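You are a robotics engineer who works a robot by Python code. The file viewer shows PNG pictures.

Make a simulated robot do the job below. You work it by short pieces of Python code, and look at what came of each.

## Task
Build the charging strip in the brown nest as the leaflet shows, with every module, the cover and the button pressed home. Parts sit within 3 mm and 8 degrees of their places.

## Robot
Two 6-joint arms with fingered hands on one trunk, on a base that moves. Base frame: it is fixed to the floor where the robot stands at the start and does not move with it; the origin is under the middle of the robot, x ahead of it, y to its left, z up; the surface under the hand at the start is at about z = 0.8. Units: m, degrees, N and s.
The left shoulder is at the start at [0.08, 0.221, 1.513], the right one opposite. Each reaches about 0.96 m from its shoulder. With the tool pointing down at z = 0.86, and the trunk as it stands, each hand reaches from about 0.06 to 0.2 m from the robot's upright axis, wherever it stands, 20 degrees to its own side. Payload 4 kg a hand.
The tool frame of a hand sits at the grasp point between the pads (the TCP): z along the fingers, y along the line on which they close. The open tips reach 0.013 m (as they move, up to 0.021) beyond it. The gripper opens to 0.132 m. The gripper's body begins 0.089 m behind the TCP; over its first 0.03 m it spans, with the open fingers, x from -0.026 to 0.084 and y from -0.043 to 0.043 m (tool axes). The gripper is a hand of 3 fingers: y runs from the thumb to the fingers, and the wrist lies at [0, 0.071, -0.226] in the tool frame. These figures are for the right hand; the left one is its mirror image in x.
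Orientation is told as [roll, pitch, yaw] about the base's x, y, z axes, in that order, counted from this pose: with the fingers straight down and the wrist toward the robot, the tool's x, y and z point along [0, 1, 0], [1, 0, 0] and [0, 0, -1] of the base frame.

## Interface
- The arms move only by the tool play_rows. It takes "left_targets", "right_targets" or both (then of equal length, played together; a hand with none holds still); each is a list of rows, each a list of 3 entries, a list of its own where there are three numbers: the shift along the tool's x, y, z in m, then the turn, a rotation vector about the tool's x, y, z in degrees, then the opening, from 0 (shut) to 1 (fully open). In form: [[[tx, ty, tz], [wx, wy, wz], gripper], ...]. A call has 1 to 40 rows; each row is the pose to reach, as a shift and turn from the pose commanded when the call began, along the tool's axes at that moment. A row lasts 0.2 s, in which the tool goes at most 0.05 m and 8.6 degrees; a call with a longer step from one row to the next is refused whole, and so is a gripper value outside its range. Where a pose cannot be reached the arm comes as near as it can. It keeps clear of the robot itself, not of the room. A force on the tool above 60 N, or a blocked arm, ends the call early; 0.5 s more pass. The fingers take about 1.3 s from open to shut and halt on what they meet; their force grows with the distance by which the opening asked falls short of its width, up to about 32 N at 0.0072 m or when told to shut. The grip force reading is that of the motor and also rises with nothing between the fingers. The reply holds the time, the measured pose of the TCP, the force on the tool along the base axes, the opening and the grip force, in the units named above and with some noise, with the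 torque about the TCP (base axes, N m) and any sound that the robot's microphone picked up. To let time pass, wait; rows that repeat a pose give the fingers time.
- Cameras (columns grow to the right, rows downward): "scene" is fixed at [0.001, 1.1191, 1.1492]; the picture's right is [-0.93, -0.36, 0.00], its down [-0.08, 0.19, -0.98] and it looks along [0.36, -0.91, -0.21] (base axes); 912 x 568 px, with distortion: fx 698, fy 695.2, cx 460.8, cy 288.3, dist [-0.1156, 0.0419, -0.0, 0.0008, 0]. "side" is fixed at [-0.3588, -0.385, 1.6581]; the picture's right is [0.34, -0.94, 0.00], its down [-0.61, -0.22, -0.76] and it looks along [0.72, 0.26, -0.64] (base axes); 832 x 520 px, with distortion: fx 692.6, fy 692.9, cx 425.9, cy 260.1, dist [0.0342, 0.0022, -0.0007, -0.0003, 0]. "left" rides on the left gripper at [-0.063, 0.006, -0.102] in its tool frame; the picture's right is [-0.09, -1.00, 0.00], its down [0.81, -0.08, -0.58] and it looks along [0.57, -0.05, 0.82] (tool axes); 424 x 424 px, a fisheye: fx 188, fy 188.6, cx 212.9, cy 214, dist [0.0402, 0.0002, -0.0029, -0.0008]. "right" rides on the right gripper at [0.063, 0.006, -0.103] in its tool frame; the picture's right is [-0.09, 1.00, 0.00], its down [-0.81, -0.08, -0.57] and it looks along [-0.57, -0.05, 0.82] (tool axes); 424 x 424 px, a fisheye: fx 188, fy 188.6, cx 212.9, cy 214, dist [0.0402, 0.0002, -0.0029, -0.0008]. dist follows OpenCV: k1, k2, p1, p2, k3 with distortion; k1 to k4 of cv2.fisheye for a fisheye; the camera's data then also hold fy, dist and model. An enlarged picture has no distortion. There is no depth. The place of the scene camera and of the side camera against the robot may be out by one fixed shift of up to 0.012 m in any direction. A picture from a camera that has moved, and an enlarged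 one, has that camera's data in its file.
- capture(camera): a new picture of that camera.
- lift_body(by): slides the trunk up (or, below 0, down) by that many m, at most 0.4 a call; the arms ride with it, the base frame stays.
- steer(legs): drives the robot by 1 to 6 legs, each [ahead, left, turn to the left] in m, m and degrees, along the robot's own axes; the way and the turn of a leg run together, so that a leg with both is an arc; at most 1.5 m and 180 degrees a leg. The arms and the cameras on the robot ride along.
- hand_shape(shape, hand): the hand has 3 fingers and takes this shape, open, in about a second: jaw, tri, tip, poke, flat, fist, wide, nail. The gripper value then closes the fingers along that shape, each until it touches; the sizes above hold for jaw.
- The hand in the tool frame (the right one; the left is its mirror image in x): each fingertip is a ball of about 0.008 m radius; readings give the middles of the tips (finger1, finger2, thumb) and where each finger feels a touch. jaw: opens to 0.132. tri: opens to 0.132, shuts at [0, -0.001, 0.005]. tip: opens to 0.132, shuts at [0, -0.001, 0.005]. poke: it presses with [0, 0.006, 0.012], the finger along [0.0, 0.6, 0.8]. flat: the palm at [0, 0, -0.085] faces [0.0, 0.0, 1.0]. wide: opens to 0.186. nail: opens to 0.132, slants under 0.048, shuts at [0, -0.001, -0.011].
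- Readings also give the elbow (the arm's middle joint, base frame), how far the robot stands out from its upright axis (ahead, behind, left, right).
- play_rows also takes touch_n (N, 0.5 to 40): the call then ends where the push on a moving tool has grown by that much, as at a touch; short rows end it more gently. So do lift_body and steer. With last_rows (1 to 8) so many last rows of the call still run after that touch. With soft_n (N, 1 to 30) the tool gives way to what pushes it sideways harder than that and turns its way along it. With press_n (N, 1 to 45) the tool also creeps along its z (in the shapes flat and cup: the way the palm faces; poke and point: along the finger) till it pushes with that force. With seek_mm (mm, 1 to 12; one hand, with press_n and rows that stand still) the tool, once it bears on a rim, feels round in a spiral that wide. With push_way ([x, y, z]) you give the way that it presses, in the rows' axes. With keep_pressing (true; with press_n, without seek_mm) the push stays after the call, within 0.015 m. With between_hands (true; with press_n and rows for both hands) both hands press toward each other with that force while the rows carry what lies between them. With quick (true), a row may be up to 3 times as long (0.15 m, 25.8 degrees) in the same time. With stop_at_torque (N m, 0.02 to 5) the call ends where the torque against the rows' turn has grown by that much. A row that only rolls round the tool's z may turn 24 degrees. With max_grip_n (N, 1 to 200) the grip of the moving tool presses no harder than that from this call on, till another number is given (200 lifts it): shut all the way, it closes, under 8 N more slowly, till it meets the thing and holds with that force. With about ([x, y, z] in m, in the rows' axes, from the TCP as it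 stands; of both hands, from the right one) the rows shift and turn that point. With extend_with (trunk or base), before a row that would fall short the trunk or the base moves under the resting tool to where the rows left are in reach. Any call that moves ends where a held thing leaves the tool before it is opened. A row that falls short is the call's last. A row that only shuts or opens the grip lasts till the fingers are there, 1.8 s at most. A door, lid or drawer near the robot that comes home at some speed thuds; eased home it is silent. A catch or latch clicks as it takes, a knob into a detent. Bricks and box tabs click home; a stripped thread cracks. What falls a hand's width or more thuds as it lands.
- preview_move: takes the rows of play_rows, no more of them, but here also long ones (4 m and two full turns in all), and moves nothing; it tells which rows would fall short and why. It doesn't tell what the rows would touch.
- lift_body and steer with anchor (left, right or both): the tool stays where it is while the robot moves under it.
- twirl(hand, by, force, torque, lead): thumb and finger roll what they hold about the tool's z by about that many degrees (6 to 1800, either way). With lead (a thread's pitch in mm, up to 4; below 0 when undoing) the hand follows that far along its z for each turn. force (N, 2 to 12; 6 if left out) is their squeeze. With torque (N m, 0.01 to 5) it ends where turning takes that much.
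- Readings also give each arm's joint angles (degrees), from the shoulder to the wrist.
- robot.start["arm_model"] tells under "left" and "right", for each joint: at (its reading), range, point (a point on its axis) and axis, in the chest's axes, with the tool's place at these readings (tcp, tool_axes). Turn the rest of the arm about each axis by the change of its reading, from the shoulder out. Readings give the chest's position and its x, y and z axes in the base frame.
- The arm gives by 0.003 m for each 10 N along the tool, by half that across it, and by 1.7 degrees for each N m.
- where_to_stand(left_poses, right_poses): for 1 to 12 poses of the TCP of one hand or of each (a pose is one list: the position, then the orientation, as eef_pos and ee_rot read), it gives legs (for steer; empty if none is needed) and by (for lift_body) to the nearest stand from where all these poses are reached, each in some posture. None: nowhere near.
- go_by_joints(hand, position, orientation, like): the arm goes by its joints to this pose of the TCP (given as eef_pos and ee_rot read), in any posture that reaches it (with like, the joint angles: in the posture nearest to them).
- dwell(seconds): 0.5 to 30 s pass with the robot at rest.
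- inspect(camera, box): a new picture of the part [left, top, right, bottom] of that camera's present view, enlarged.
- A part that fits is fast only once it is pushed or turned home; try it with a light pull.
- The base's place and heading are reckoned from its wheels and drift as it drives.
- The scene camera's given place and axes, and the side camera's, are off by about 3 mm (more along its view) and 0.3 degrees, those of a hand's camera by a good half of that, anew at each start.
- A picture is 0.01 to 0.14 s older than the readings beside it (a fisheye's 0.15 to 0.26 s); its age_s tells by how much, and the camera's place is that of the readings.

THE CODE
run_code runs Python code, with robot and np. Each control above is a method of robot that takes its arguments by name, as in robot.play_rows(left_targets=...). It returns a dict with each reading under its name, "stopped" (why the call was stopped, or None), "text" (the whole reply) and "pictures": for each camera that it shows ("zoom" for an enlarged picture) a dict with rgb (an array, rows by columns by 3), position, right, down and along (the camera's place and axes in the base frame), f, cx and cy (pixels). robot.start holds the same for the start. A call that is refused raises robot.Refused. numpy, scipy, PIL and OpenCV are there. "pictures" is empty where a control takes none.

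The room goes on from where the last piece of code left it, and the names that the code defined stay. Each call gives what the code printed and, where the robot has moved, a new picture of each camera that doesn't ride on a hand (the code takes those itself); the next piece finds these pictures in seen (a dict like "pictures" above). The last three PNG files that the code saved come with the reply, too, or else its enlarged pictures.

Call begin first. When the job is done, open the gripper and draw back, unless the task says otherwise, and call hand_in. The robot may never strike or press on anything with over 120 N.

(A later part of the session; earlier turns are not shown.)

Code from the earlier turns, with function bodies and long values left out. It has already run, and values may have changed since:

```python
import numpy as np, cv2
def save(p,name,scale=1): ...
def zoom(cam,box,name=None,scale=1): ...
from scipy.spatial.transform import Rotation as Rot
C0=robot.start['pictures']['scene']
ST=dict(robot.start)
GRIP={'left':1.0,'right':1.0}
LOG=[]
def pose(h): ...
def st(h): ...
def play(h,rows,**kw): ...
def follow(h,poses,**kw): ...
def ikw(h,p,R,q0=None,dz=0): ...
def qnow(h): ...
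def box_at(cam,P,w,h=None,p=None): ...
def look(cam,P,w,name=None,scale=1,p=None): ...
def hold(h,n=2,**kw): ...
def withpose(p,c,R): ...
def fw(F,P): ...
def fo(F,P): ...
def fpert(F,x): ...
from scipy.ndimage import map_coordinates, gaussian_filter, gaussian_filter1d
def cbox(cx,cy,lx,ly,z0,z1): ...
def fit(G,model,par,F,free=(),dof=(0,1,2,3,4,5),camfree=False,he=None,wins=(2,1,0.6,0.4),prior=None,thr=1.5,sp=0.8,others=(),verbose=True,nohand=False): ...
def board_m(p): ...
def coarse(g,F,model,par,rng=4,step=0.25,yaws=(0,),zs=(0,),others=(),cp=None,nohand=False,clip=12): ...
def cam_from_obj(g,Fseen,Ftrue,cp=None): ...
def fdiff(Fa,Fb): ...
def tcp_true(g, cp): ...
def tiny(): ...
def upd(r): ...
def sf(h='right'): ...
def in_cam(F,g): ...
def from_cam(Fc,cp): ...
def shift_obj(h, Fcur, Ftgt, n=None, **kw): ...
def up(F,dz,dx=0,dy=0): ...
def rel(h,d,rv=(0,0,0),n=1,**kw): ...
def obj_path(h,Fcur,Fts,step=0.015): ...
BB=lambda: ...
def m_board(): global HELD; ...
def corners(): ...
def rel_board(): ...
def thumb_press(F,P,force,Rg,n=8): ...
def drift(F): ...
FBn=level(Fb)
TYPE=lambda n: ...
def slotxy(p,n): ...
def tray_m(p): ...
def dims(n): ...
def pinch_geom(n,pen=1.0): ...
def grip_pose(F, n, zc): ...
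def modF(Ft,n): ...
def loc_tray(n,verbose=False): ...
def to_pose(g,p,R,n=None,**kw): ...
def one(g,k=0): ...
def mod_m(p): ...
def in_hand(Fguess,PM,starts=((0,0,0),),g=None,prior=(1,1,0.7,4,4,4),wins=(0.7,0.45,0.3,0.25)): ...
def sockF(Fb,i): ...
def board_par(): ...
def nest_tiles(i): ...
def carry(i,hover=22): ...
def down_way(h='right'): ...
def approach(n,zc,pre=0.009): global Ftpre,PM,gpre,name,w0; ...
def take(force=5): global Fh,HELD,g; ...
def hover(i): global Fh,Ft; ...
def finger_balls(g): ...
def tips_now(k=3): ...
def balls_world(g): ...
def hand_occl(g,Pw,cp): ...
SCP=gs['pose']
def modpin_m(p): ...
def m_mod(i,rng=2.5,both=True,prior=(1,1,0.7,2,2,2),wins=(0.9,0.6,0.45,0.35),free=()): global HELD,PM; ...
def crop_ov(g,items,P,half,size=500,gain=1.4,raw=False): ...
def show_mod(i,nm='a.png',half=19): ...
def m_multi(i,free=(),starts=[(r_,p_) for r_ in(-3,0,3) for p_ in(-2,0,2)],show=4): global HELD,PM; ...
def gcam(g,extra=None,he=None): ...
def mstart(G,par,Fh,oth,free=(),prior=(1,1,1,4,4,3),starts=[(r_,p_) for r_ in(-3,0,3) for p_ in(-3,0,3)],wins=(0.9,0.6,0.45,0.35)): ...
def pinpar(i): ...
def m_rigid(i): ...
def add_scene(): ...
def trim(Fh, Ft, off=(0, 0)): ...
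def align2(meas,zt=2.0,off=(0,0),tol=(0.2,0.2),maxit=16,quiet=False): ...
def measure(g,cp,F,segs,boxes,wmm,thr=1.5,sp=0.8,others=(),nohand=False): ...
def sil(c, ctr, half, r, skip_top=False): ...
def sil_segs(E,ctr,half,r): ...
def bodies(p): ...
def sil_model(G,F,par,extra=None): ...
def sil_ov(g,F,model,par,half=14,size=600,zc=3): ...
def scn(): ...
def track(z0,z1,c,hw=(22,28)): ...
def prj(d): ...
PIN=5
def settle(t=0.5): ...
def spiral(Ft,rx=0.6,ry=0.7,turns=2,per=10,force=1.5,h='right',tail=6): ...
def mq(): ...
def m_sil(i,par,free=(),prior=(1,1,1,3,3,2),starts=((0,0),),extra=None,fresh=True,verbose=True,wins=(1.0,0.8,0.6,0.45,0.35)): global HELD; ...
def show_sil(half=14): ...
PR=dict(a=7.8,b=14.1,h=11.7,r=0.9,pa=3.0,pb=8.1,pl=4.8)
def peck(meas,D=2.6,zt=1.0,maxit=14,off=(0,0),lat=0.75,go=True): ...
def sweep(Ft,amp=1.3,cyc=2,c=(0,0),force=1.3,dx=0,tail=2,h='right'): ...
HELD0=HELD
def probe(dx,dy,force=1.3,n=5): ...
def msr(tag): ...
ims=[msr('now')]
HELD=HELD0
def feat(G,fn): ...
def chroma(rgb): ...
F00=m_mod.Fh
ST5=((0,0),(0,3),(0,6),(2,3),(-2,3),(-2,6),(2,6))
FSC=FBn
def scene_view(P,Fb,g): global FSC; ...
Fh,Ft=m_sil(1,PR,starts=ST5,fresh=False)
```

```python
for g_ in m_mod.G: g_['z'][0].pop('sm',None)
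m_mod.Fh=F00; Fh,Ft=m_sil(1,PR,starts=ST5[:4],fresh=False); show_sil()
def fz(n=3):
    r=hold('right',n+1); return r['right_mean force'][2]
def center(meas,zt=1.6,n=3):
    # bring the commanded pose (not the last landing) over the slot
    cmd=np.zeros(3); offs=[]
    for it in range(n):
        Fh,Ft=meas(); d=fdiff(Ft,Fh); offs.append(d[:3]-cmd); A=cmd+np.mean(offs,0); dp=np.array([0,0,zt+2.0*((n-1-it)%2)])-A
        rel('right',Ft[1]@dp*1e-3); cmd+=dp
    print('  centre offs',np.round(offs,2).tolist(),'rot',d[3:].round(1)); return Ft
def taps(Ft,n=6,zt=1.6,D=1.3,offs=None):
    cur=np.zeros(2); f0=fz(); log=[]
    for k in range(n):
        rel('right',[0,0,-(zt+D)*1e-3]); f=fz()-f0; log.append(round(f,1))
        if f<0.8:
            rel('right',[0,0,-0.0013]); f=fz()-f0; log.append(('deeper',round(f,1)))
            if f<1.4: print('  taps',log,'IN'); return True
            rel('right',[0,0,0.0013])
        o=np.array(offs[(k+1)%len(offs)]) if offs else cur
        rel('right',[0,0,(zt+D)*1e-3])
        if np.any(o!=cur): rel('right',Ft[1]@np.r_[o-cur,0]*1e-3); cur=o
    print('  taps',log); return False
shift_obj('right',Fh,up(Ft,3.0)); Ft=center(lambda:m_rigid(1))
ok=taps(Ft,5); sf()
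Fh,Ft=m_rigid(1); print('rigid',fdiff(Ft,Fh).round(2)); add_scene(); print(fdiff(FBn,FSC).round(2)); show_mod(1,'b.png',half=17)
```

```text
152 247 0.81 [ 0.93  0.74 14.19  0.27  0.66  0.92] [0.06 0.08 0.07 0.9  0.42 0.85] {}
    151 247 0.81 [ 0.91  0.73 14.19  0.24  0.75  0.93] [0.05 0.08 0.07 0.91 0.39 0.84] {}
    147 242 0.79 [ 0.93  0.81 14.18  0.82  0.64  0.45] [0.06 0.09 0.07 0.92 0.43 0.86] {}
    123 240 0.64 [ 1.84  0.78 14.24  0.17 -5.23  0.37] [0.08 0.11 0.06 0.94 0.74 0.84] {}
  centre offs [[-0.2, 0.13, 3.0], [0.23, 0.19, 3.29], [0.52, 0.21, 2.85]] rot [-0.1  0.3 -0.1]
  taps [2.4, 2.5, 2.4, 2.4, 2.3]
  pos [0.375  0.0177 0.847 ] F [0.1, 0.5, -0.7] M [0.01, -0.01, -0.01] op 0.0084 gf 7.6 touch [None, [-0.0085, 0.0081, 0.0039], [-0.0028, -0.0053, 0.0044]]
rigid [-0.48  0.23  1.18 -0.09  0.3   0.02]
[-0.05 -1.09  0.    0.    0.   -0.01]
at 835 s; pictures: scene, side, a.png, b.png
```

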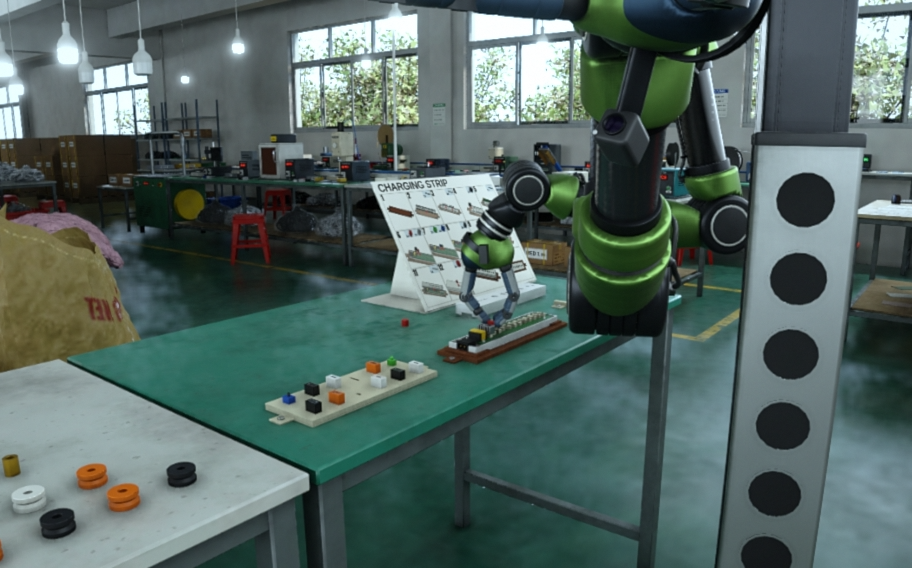

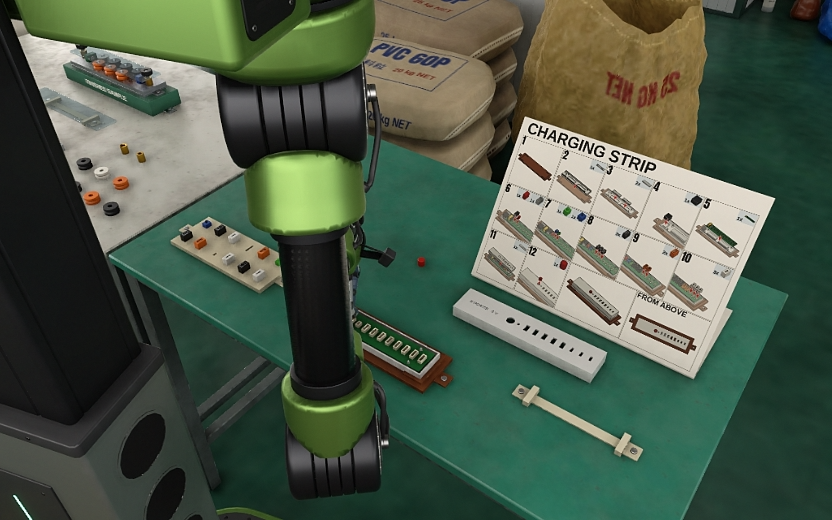

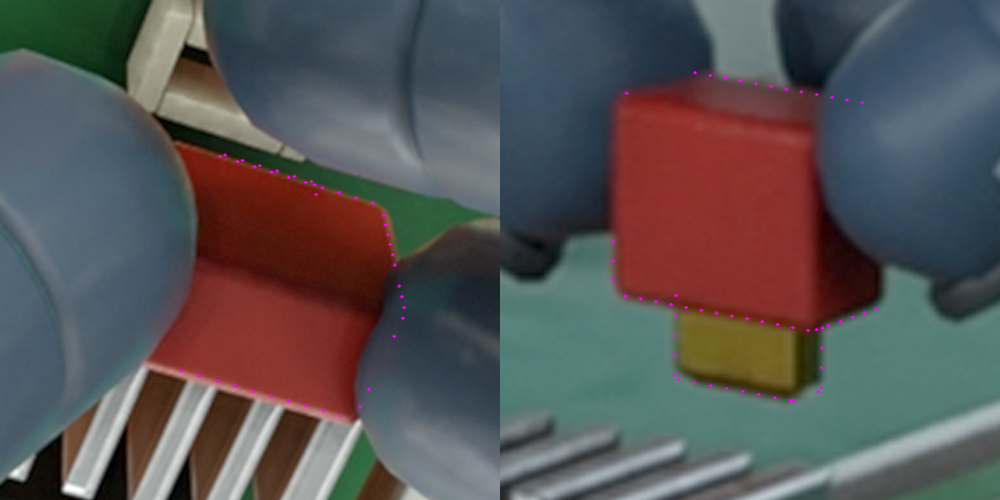

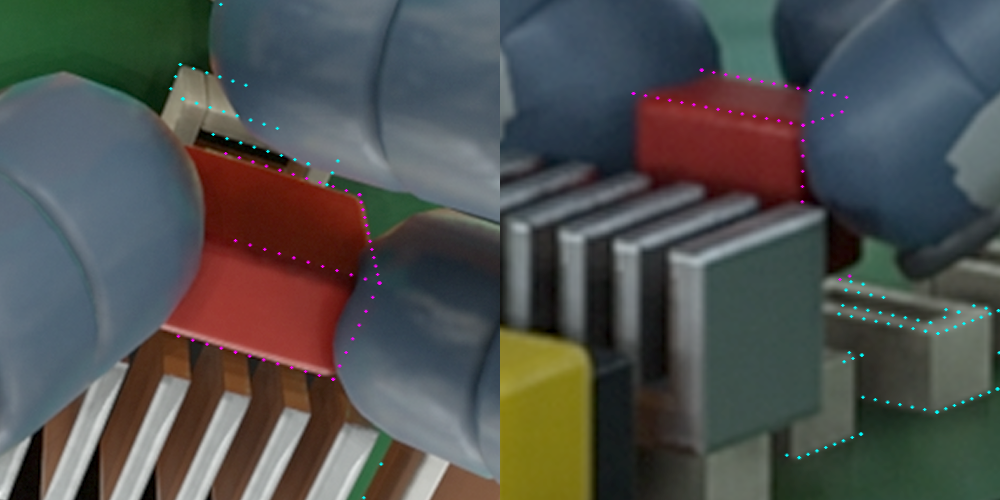

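```python
rel('right',[0,0,0.0135],n=3)
Fh,Ft=m_rigid(1); add_scene(); print('rigid',fdiff(Ft,Fh).round(2),'board',fdiff(FBn,FSC).round(2))
Fh,Ft=m_sil(1,PR,starts=((0,0),(0,-3),(0,-6),(2,-3),(-2,-3)),fresh=False); show_sil()
```

```text
rigid [-0.38 -0.33 14.96 -0.15  0.3  -0.  ] board [-0.31 -1.19  0.    0.    0.   -0.01]
    150 244 0.82 [-0.29 -0.35 15.01 -0.05  0.13  0.16] [0.07 0.1  0.07 0.93 0.45 0.87] {}
    146 245 0.79 [-0.31 -0.36 15.01 -0.09  0.24  0.24] [0.06 0.1  0.07 0.94 0.41 0.85] {}
    138 252 0.75 [-0.3  -0.46 15.02 -0.75  0.21  0.71] [0.06 0.11 0.07 0.95 0.41 0.86] {}
    136 236 0.78 [-0.24 -0.25 14.99  0.64 -0.13 -0.39] [0.08 0.1  0.07 0.92 0.56 0.87] {}
at 837 s; pictures: scene, side, a.png
```

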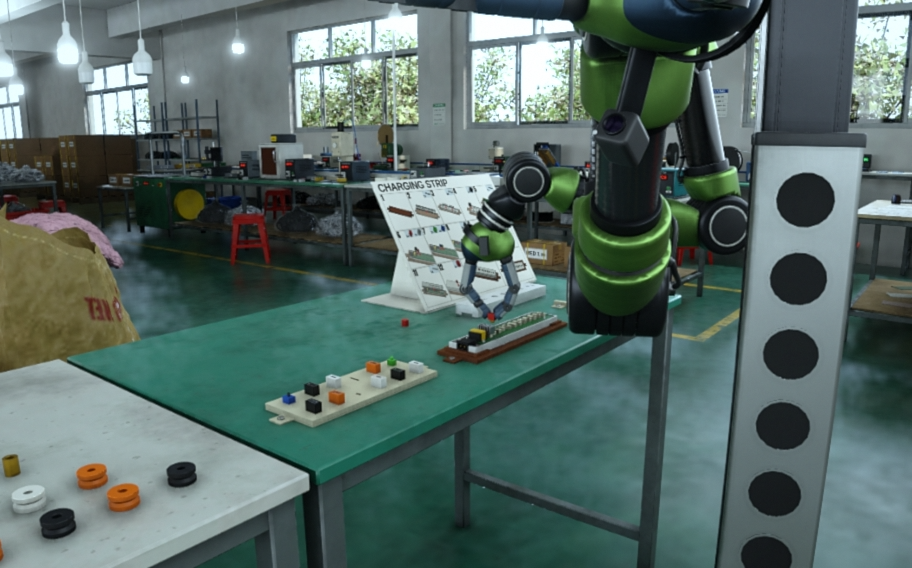

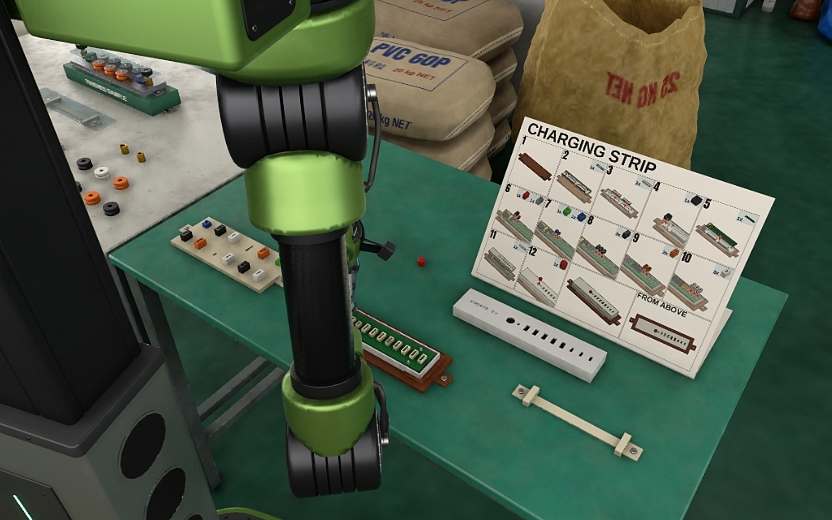

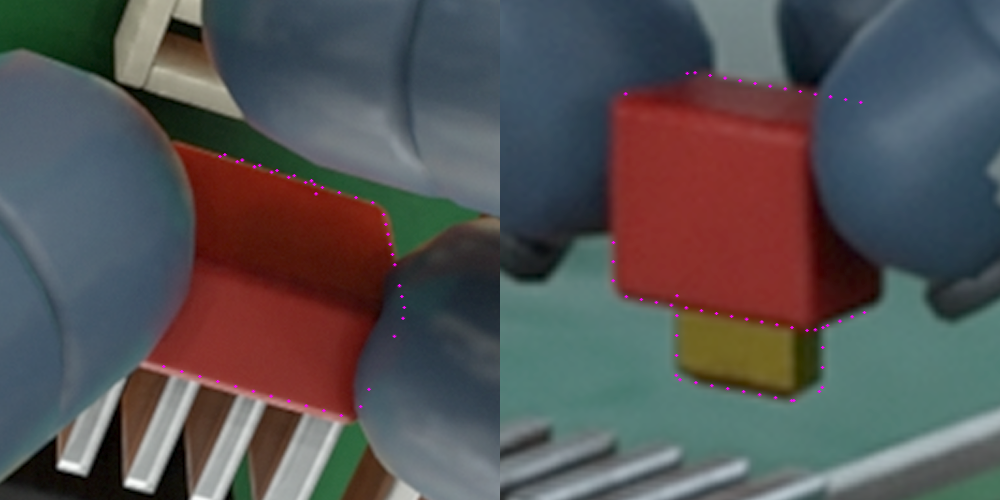

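```python
RNG=np.random.default_rng(1)
def taps(i,offs,zt=1.5,D=1.2,log=True,thr=0.9):
    # starts with the commanded pin tip zt over the slot's centre; ends there, or in the slot
    Ft=sockF(m_mod.Fb,i); cur=np.zeros(2); f0=fz()
    for k,o in enumerate(offs):
        o=np.array(o,float); dz=RNG.uniform(-0.2,0.2)
        if k==0 and np.any(o): rel('right',Ft[1]@np.r_[o,1.5]*1e-3); rel('right',[0,0,-0.0015])
        rel('right',[0,0,-(zt+D+dz)*1e-3]); f=fz()-f0; s=''
        if log: Fh,Ft=m_rigid(i); s=fdiff(Ft,Fh)[:3].round(2)
        print('  tap',o,round(f,1),s)
        if f<thr:
            rel('right',[0,0,-0.0014]); f=fz()-f0; print('    deeper',round(f,1))
            if f<1.5: return True
            rel('right',[0,0,0.0014])
        nx=np.array(offs[k+1],float) if k+1<len(offs) else np.zeros(2)
        rel('right',[0,0,(zt+D+dz+1.2)*1e-3]); rel('right',Ft[1]@np.r_[nx-o,-1.2]*1e-3)
    return False
shift_obj('right',Fh,up(Ft,3.0)); Ft=center(lambda:m_rigid(1),zt=1.5)
ok=taps(1,[(0,0),(0.3,0),(-0.3,0),(0,0.3),(0,-0.3),(0.3,0.3),(-0.3,-0.3),(0.3,-0.3),(-0.3,0.3)]); sf(); print(ok)
Fh,Ft=m_rigid(1); print('rigid',fdiff(Ft,Fh).round(2)); add_scene(); print(fdiff(FBn,FSC).round(2)); show_mod(1,half=17)
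```

```text
centre offs [[0.46, -0.42, 3.06], [0.41, -0.1, 3.4], [0.23, 0.34, 3.05]] rot [-0.   0.1  0.2]
  tap [0. 0.] 2.3 [ 0.32  0.31 -0.83]
  tap [0.3 0. ] 1.9 [ 0.03 -0.22 -0.6 ]
  tap [-0.3  0. ] 1.6 [-0.22  0.33 -0.54]
  tap [0.  0.3] 1.9 [-0.34  0.35 -0.26]
  tap [ 0.  -0.3] 2.1 [ 0.16 -0.28 -0.56]
  tap [0.3 0.3] 1.7 [ 0.16  0.41 -0.24]
  tap [-0.3 -0.3] 1.9 [-0.11  0.02 -0.52]
  tap [ 0.3 -0.3] 1.8 [ 0.21 -0.62 -0.55]
  tap [-0.3  0.3] 1.6 [-0.41  0.7  -0.22]
  pos [0.3755 0.0176 0.849 ] F [1.0, 0.2, -0.1] M [-0.01, 0.01, -0.04] op 0.0084 gf 7.1 touch [None, [-0.0095, 0.0084, 0.0029], [-0.0035, -0.0051, 0.0034]]
False
rigid [ 0.13 -0.09  1.49 -0.05  0.13  0.09]
[-0.04 -1.2   0.    0.    0.    0.02]
at 876 s; pictures: scene, side, a.png
```

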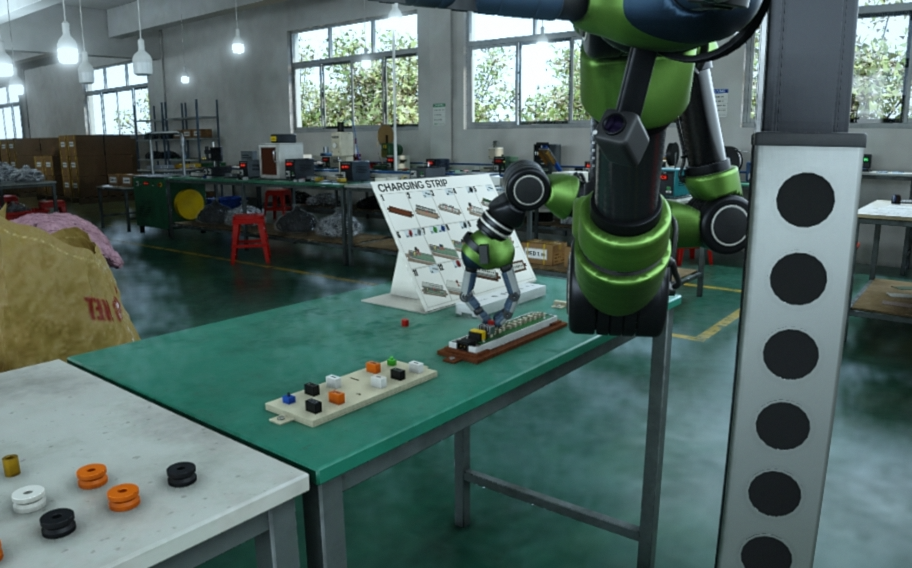

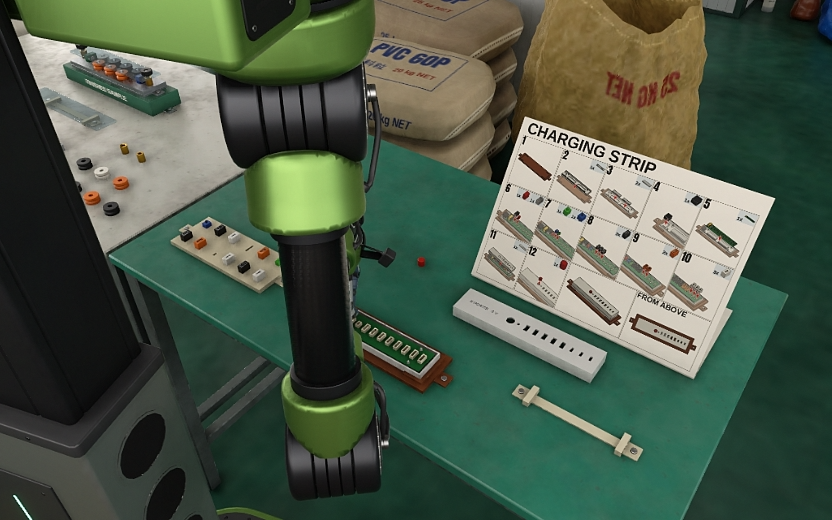

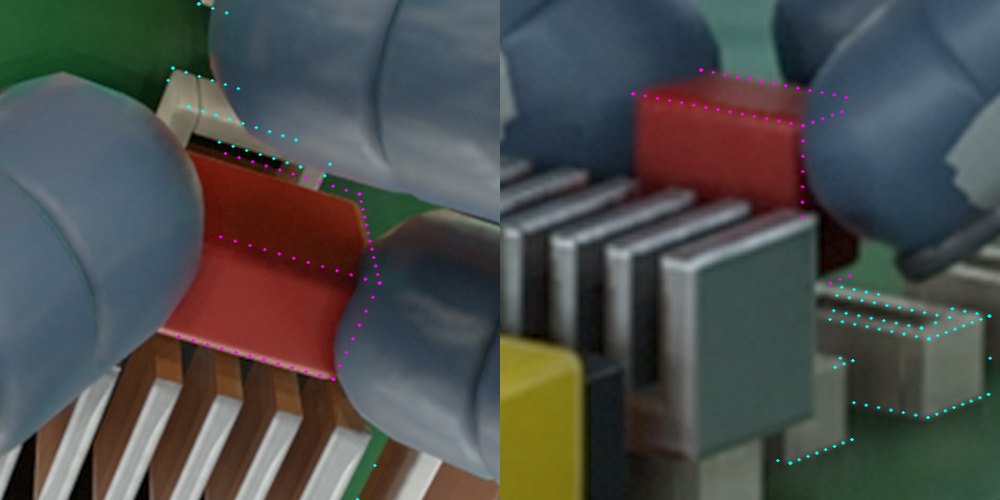

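```python
rel('right',Ft[1]@np.array([0,-0.1,-2.5])*1e-3); print(round(fz(),1),mq()[:3].round(2))
ims=[]
for f in(3.5,5,6.5):
    hold('right',6,press_n=f,push_way=down_way()); sf(); d=mq(); add_scene(); print(f,d.round(2),ST['right_mean force'])
    ims.append(np.vstack([crop_ov(g_,[],fw(sockF(m_mod.Fb,1),[0,0,8]),16,400,raw=True) for g_ in m_mod.G]))
    if d[2]<-3: break
save(np.hstack(ims),'a.png')
```

```text
2.0 [-0.03 -0.69 -0.08]
  pos [0.3754 0.0176 0.8459] F [-0.3, -0.1, 2.5] M [0.02, -0.01, 0.01] op 0.0084 gf 7.2 touch [None, [-0.009, 0.0077, 0.0042], [-0.0028, -0.0057, 0.0041]]
3.5 [-0.09 -0.19 -1.03 -0.02  0.14  0.12] [-0.44, -0.12, 2.88]
  pos [0.3744 0.0178 0.8451] F [0.5, -1.0, 4.4] M [0.02, 0.0, 0.0] op 0.0085 gf 6.9 touch [None, [-0.0084, 0.0075, 0.0042], [-0.0029, -0.0051, 0.0039]]
5 [-0.03 -0.21 -1.78  0.03  0.21  0.09] [0.21, -0.47, 4.9]
  pos [0.3752 0.0172 0.8434] F [0.1, 0.4, 6.0] M [-0.01, 0.02, -0.02] op 0.0087 gf 6.8 touch [None, [-0.0086, 0.0081, 0.0042], [-0.0029, -0.0047, 0.004]]
6.5 [-0.24  0.17 -2.45  0.02  0.25  0.14] [-0.15, -0.53, 5.35]
at 885 s; pictures: scene, side, a.png
```

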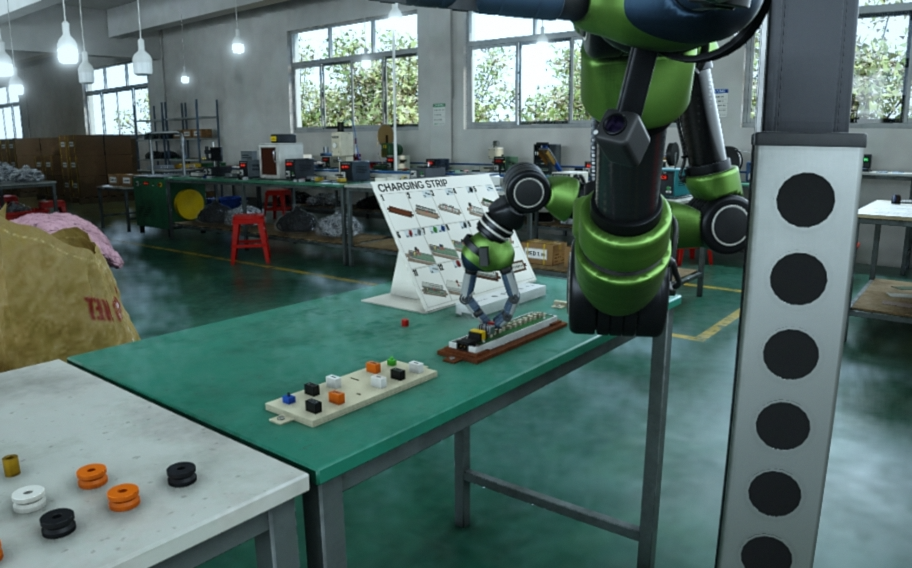

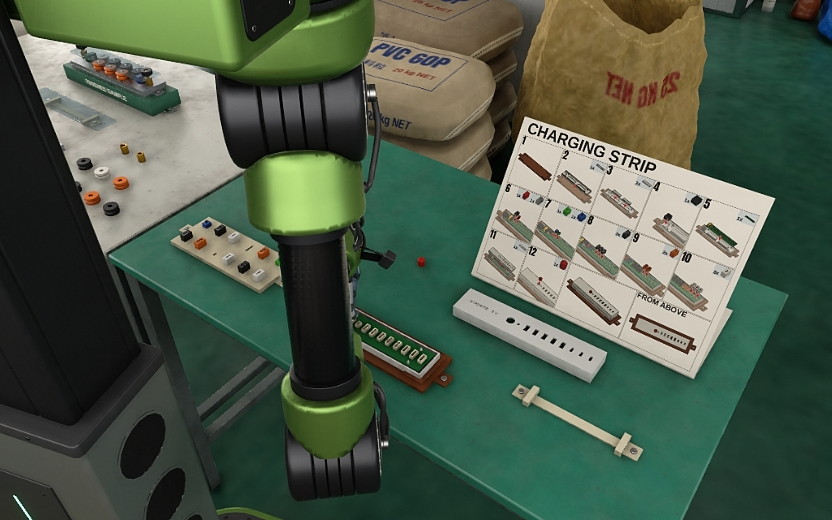

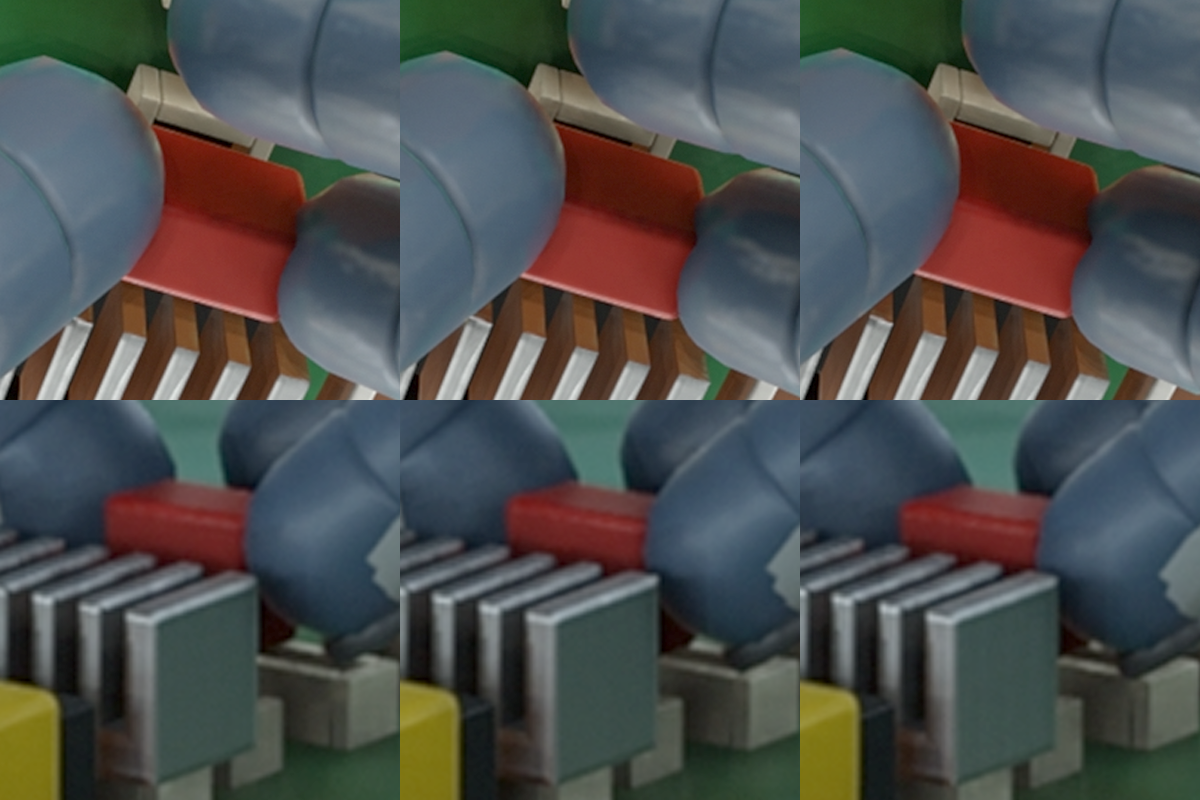

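```python
rel('right',[0,0,0.006],n=2); rel('right',[0,0,0.014],n=2)
Fh,Ft=m_rigid(1); add_scene(); print('rigid',fdiff(Ft,Fh).round(2),'board',fdiff(FBn,FSC).round(2))
Fh,Ft=m_sil(1,PR,starts=((0,0),(0,-3),(0,3),(2,0),(-2,0)),fresh=False)
V0=dict(G=m_mod.G,Fh=m_mod.Fh,Fb=m_mod.Fb,HELD=HELD,pose=pose('right'))
def turned(Ft,z,yaw,roll,pitch=0):
    return (fw(Ft,[0,0,z]),Ft[1]@Rot.from_euler('ZXY',[yaw,roll,pitch],degrees=True).as_matrix())
F_a=up(Ft,35); F_b=turned(Ft,35,-55,-15)
P=obj_path('right',Fh,[F_a,F_b],step=0.02); print(ikw('right',*P[-1],qnow('right')))
follow('right',P); st('right')
Fh1,Ft1=m_rigid(1); add_scene(); print(fdiff(F_b,Fh1).round(2),m_mod.g['inf']['inl'],m_mod.g['inf']['sd'].round(2),fdiff(FBn,FSC).round(2))
V1=dict(G=m_mod.G,Fh=m_mod.Fh,Fb=m_mod.Fb)
mdl=sil_model(m_mod.G,m_mod.Fh,PR); save(np.hstack([sil_ov(g,m_mod.Fh,mdl,PR,14,500,0) for g in m_mod.G]),'a.png')
```

```text
rigid [ 0.01 -0.67 15.35  0.06  0.1   0.11] board [-0.35 -1.41  0.    0.    0.    0.02]
    157 267 0.76 [-0.02 -0.72 15.75  0.38  0.29 -0.37] [0.05 0.09 0.06 0.94 0.36 0.81] {}
    153 271 0.78 [-0.03 -0.81 15.76 -0.31  0.36  0.11] [0.05 0.09 0.07 0.96 0.36 0.81] {}
    152 271 0.79 [-0.01 -0.8  15.76 -0.29  0.25  0.04] [0.05 0.09 0.06 0.94 0.36 0.84] {}
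    152 271 0.78 [-0.02 -0.8  15.76 -0.29  0.3   0.07] [0.05 0.09 0.07 0.95 0.36 0.83] {}
max q6 99.74524308467751
(array([ -20.3387,  -16.3567,    0.    ,  131.5738,  -17.9293,  -99.7452, -119.0768]), np.float64(2.754419183601898e-10))
right [0.3719 0.0119 0.8786] [-6.1, -17.1, 136.4] F [0.1, 0.2, 0.3] M [-0.01, 0.02, 0.03] op 0.0086 gf 7.2 q [-20.6, -16.7, 0.0, 131.9, -18.5, -99.9, -118.6] ch [0.0364, 0.1277, 1.3734]
[-1.86  0.84 -0.6   0.51  0.12 -0.42] 0.8387755102040816 [0.02 0.03 0.05 0.21 0.06 0.04] [-0.49 -1.42  0.    0.    0.    0.02]
at 895 s; pictures: scene, side, a.png
```

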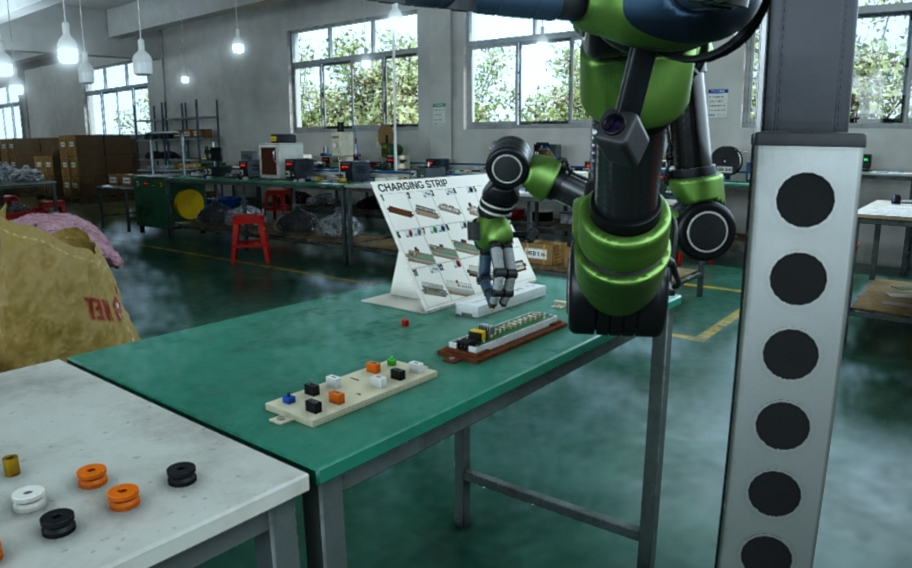

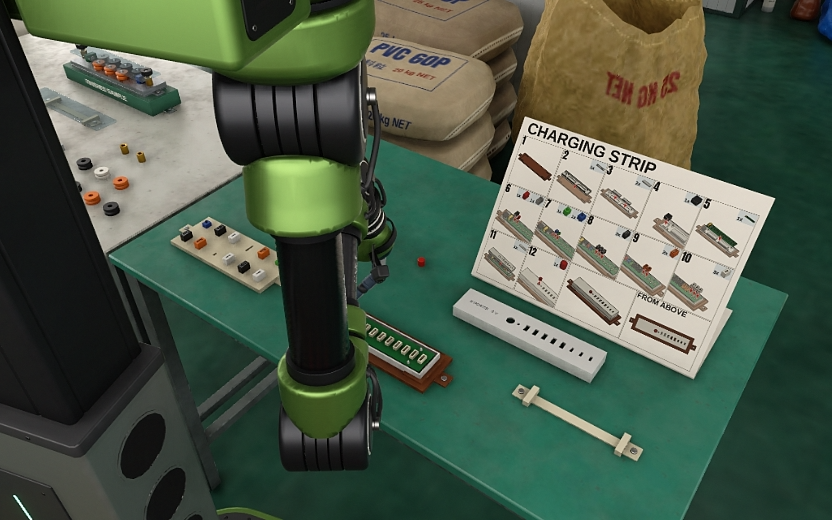

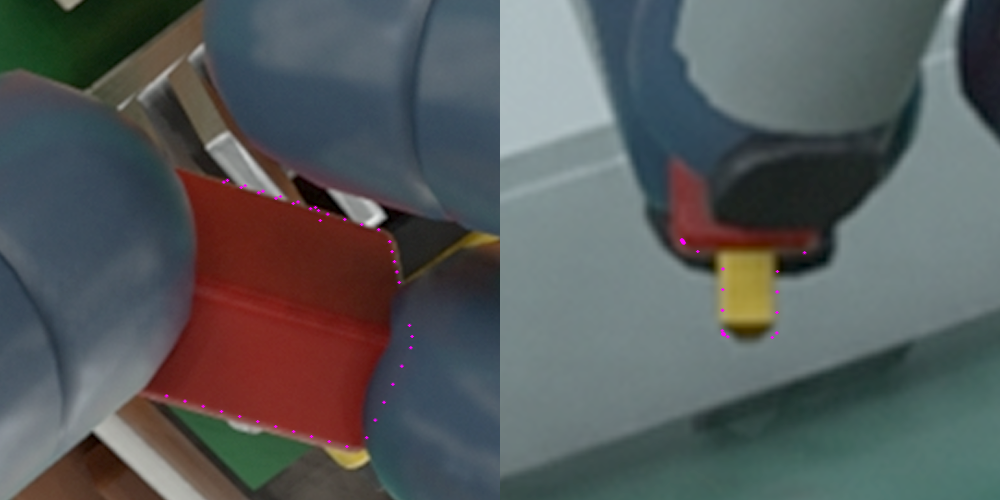

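```python
HELD=in_cam(fpert(m_mod.Fh,[-0.17,-0.12,-0.1,0,0,0]),m_mod.g)
Fh=up(from_cam(HELD,gcam(m_mod.g)),-PIN); Ft=sockF(m_mod.Fb,1)
follow('right',obj_path('right',Fh,[up(Ft,35),up(Ft,16)],step=0.02))
Fh,Ft=m_rigid(1); print(fdiff(Ft,Fh).round(2)); shift_obj('right',Fh,up(Ft,3.0)); Ft=center(lambda:m_rigid(1),zt=1.5)
ok=taps(1,[(2.6,0),(2.6,0.3),(0,0),(0.1,-0.15),(-0.15,0.1)]); print(ok); tiny()
```

```text
max q6 99.04835639697339
[-1.02 -0.28 15.47 -0.13  0.4   0.08]
  centre offs [[0.66, -0.28, 2.79], [-0.07, 0.36, 2.95], [0.23, 0.71, 2.89]] rot [ 0.1 -0.   0.1]
  tap [2.6 0. ] 0.6 [ 2.52  0.16 -0.1 ]
    deeper 2.4
  tap [2.6 0.3] 0.5 [ 2.88  0.33 -0.23]
    deeper 3.8
  tap [0. 0.] 1.9 [ 0.01 -0.19 -0.32]
  tap [ 0.1  -0.15] 1.5 [ 0.62 -0.37  0.1 ]
  tap [-0.15  0.1 ] 1.6 [-0.28 -0.13  0.12]
False
at 931 s; pictures: scene, side, t.png
```

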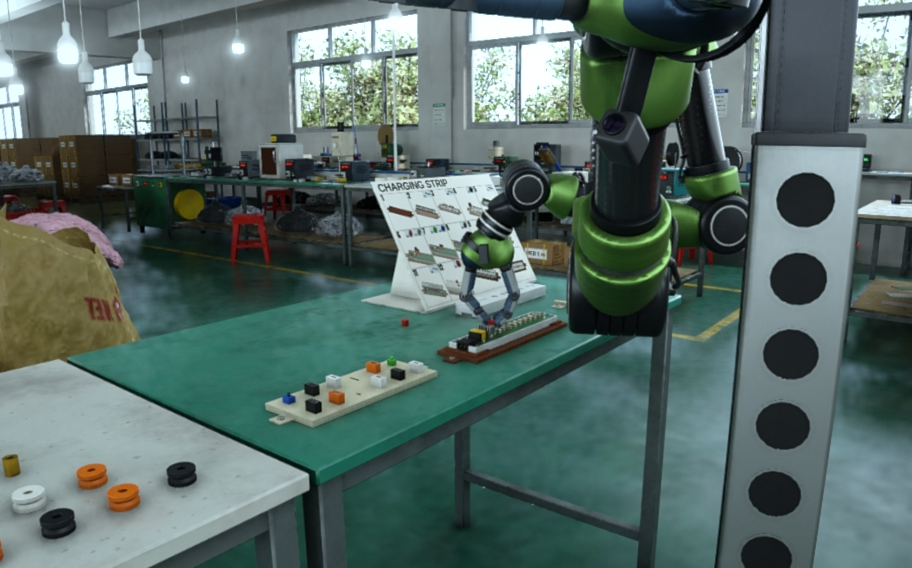

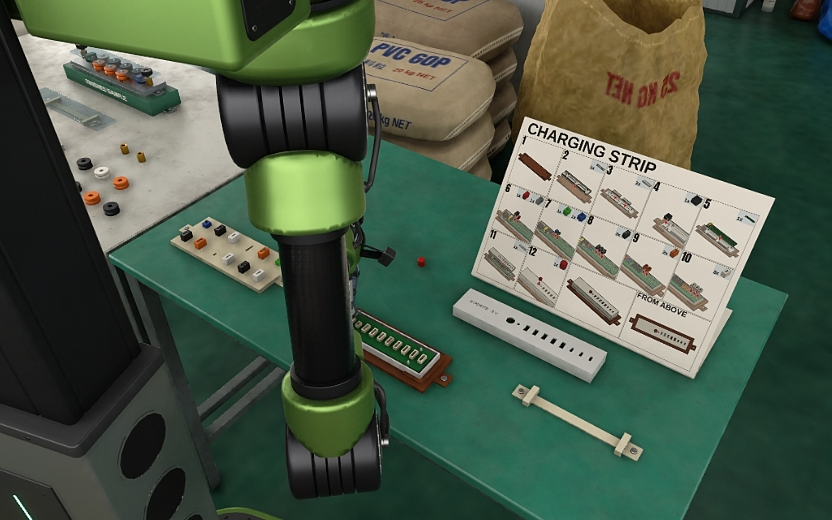

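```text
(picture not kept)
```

```python
for l in LOG[-42:]:
    if 'right_mean force' in l: print(l['time_s'],l['right_eef_pos'],np.round(l['right_mean force'],2),l['right_moment'],l['right_opening'],l['right_grasp_force'],l.get('right_touch'))
print(np.round(np.mean([l['right_fingertips'] for l in LOG[-10:]],0)*1e3,1))
Fh,Ft=m_rigid(1); print(fdiff(Ft,Fh).round(2)); p,R=tcp_true(m_mod.g,gcam(m_mod.g))
for t in tips_now(): print(fo(Ft,p+R@t*1e-3).round(1))
print((Ft[1].T@R).round(2))
z=look('right',fw(m_mod.Fh,[-6,12,8]),110); save(cv2.resize((255*(z['rgb']/255)**0.7).astype('uint8'),None,fx=2,fy=2,interpolation=cv2.INTER_CUBIC),'a.png')
```

```text
902.6 [0.3752, 0.018, 0.8623] [ 0.15  0.21 -0.08] [0.01, 0.0, 0.0] 0.0086 7.3 [None, [-0.0089, 0.0078, 0.0039], [-0.003, -0.0043, 0.0039]]
904.3 [0.3746, 0.0164, 0.8497] [ 0.1   0.07 -0.1 ] [-0.01, -0.01, -0.04] 0.0086 6.9 [None, [-0.0092, 0.0082, 0.0037], [-0.0031, -0.0056, 0.0037]]
905.7 [0.3757, 0.0179, 0.8486] [-0.09 -0.41  0.03] [0.02, -0.02, -0.03] 0.0086 6.8 [None, [-0.009, 0.0071, 0.0046], [-0.0034, -0.0054, 0.0046]]
907.1 [0.3763, 0.0163, 0.8503] [ 0.17 -0.19  0.05] [0.0, 0.0, 0.0] 0.0086 7.1 [None, [-0.0088, 0.0085, 0.0037], [-0.003, -0.0052, 0.0042]]
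908.4 [0.3751, 0.0173, 0.8484] [ 0.11 -0.08  0.01] [-0.01, -0.04, -0.02] 0.0086 6.7 [None, [-0.0089, 0.0083, 0.0031], [-0.0034, -0.0048, 0.0045]]
910.8 [0.3756, 0.0152, 0.8468] [-0.04  0.11  0.61] [-0.01, 0.02, 0.0] 0.0086 6.8 [None, [-0.0088, 0.0078, 0.004], [-0.0027, -0.0046, 0.0046]]
911.7 [0.3756, 0.0152, 0.8468] [-0.16 -0.11  0.6 ] [0.02, 0.0, -0.02] 0.0086 7.0 [None, [-0.0099, 0.0085, 0.0041], [-0.0029, -0.0047, 0.0041]]
913.0 [0.3743, 0.0151, 0.846] [ 0.26 -0.1   2.41] [0.03, 0.01, 0.02] 0.0087 6.8 [None, [-0.01, 0.0074, 0.0046], [-0.003, -0.0048, 0.0045]]
916.3 [0.3742, 0.0139, 0.8448] [-0.02  0.04  0.46] [0.0, 0.0, -0.01] 0.0087 7.2 [None, [-0.0093, 0.0083, 0.0036], [-0.0031, -0.0054, 0.0037]]
917.2 [0.3742, 0.014, 0.8448] [-0.13  0.15  0.23] [0.0, 0.02, 0.04] 0.0087 7.2 [None, [-0.0092, 0.008, 0.0039], [-0.0017, -0.0046, 0.0039]]
918.5 [0.375, 0.0132, 0.8454] [ 0.63 -0.33  3.84] [0.02, -0.04, 0.01] 0.0087 7.0 [None, [-0.0097, 0.0074, 0.0038], [-0.0022, -0.0052, 0.0036]]
921.8 [0.3755, 0.0173, 0.8458] [-0.06  0.03  1.9 ] [0.02, -0.02, 0.02] 0.0087 6.7 [None, [-0.0088, 0.0076, 0.0043], [-0.0027, -0.0049, 0.0041]]
922.7 [0.3755, 0.0173, 0.8457] [-0.21  0.04  2.23] [0.06, 0.04, -0.02] 0.0087 6.7 [None, [-0.0094, 0.0084, 0.0041], [-0.0035, -0.0048, 0.004]]
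925.2 [0.3751, 0.0166, 0.8461] [ 0.34 -0.12  1.54] [-0.01, 0.03, 0.03] 0.0087 7.0 [None, [-0.0086, 0.0083, 0.0039], [-0.0029, -0.0057, 0.0038]]
926.1 [0.3751, 0.0166, 0.8461] [ 0.21 -0.15  1.28] [0.0, -0.01, -0.01] 0.0087 6.8 [None, [-0.0091, 0.0077, 0.0039], [-0.0032, -0.0057, 0.0044]]
928.6 [0.3769, 0.017, 0.8468] [ 0.23 -0.07  1.57] [0.01, 0.0, 0.01] 0.0087 7.3 [None, [-0.0084, 0.008, 0.0038], [-0.0035, -0.0052, 0.0037]]
929.5 [0.3769, 0.017, 0.8468] [ 0.28 -0.31  1.68] [0.04, 0.0, 0.03] 0.0087 6.7 [None, [-0.009, 0.0081, 0.0039], [-0.002, -0.0059, 0.0044]]
[[ 11.7   8.2   3.1]
 [-12.7  12.9   4.3]
 [  0.1 -11.2   3.3]]
[-0.37 -0.13  1.82  0.14 -0.01  0.08]
[18.9  2.1 17.9]
[ -0.7 -13.2  16.7]
[-0.2 14.1 16.1]
[[ 0.89  0.45  0.04]
 [ 0.45 -0.89 -0.06]
 [ 0.01  0.07 -1.  ]]
at 932 s; pictures: scene, side, a.png
```

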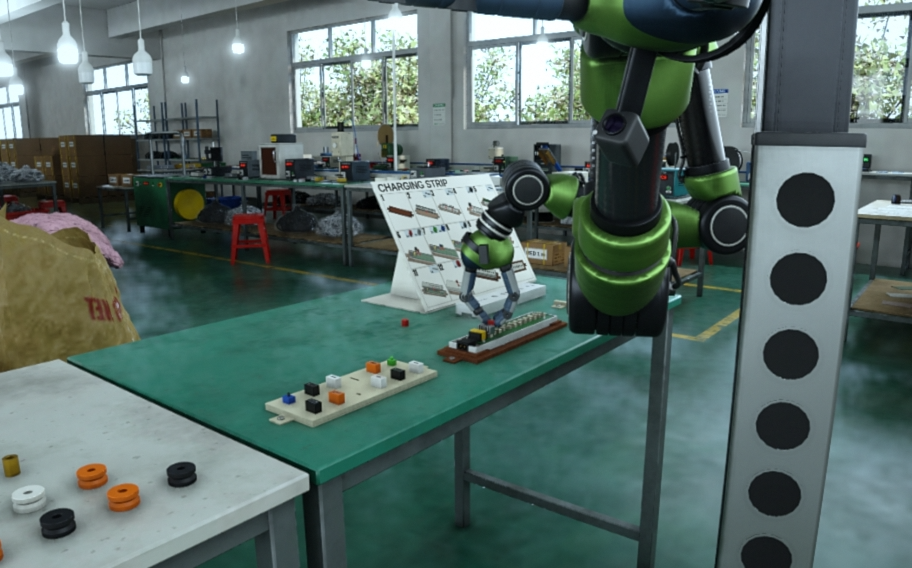

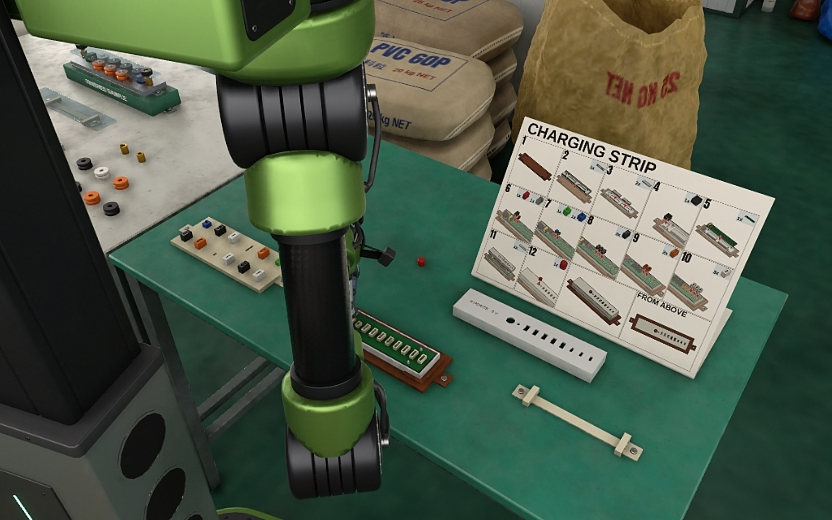

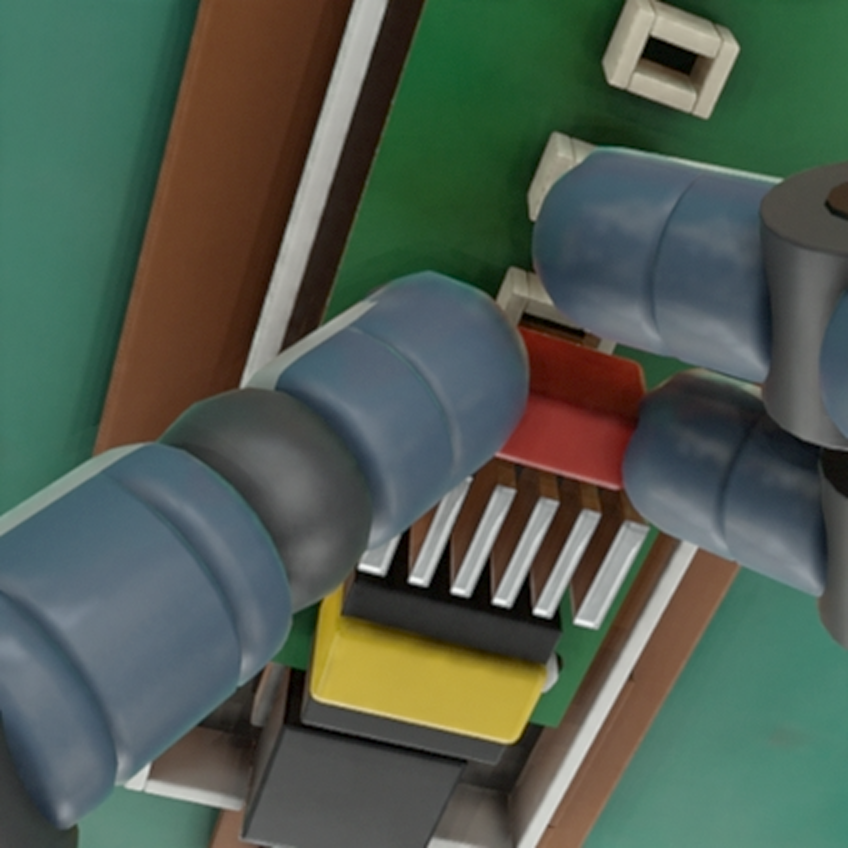

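```python
def fobj(t=1.5):
    r=upd(robot.dwell(seconds=t)); return (Ft[1].T@np.array(r['right_mean force'])).round(2)
print(fobj(),mq()[:3].round(2))
for k in range(3):
    rel('right',Ft[1]@np.array([-1.2,0,0])*1e-3); f=fobj(); print(f,mq()[:3].round(2),ST.get('right_touch'),ST['right_moment'])
    if np.linalg.norm(f)>1.0: break
rel('right',Ft[1]@np.array([1.2*(k+1),0,0])*1e-3); print(fobj(),mq()[:3].round(2)); tiny()
```

```text
[-0.02  0.06  0.3 ] [-0.34 -0.14  1.8 ]
[0.17 0.12 0.36] [-1.03 -0.04  1.65] [None, [-0.0088, 0.0086, 0.0043], [-0.0027, -0.0054, 0.004]] [-0.01, -0.03, 0.0]
[ 0.42 -0.16  0.4 ] [-1.51  0.02  1.59] [None, [-0.0092, 0.0077, 0.0036], [-0.0029, -0.0044, 0.0043]] [0.01, -0.03, -0.02]
[-0.26 -0.22 -0.02] [-2.35  0.21  2.03] [None, [-0.0091, 0.0085, 0.0038], [-0.0033, -0.0052, 0.0039]] [0.01, 0.04, -0.03]
[-0.24  0.1  -0.15] [ 0.7  -0.26  1.82]
at 946 s; pictures: scene, side, t.png
```

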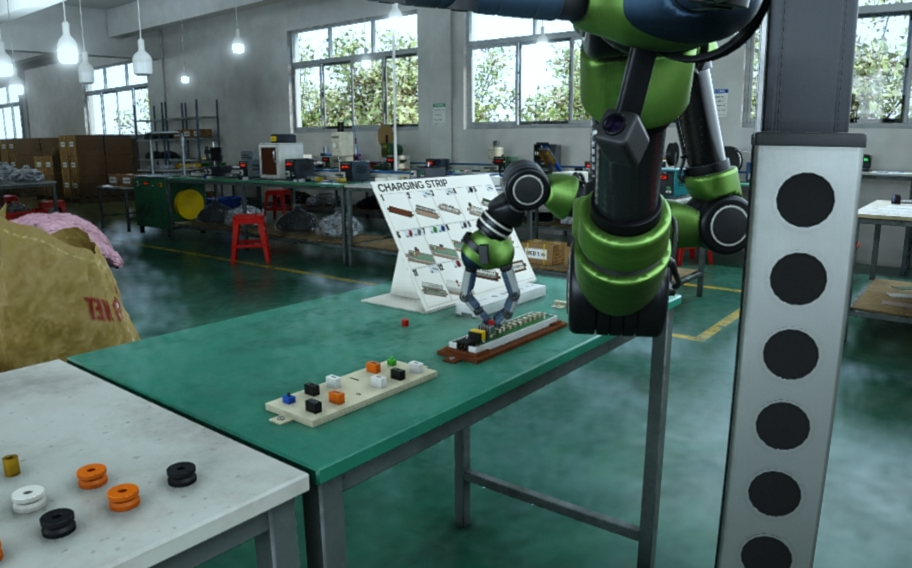

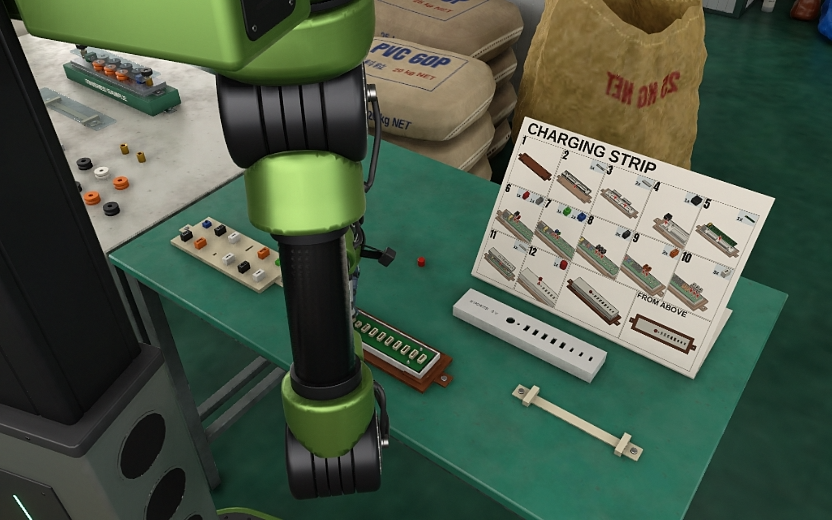

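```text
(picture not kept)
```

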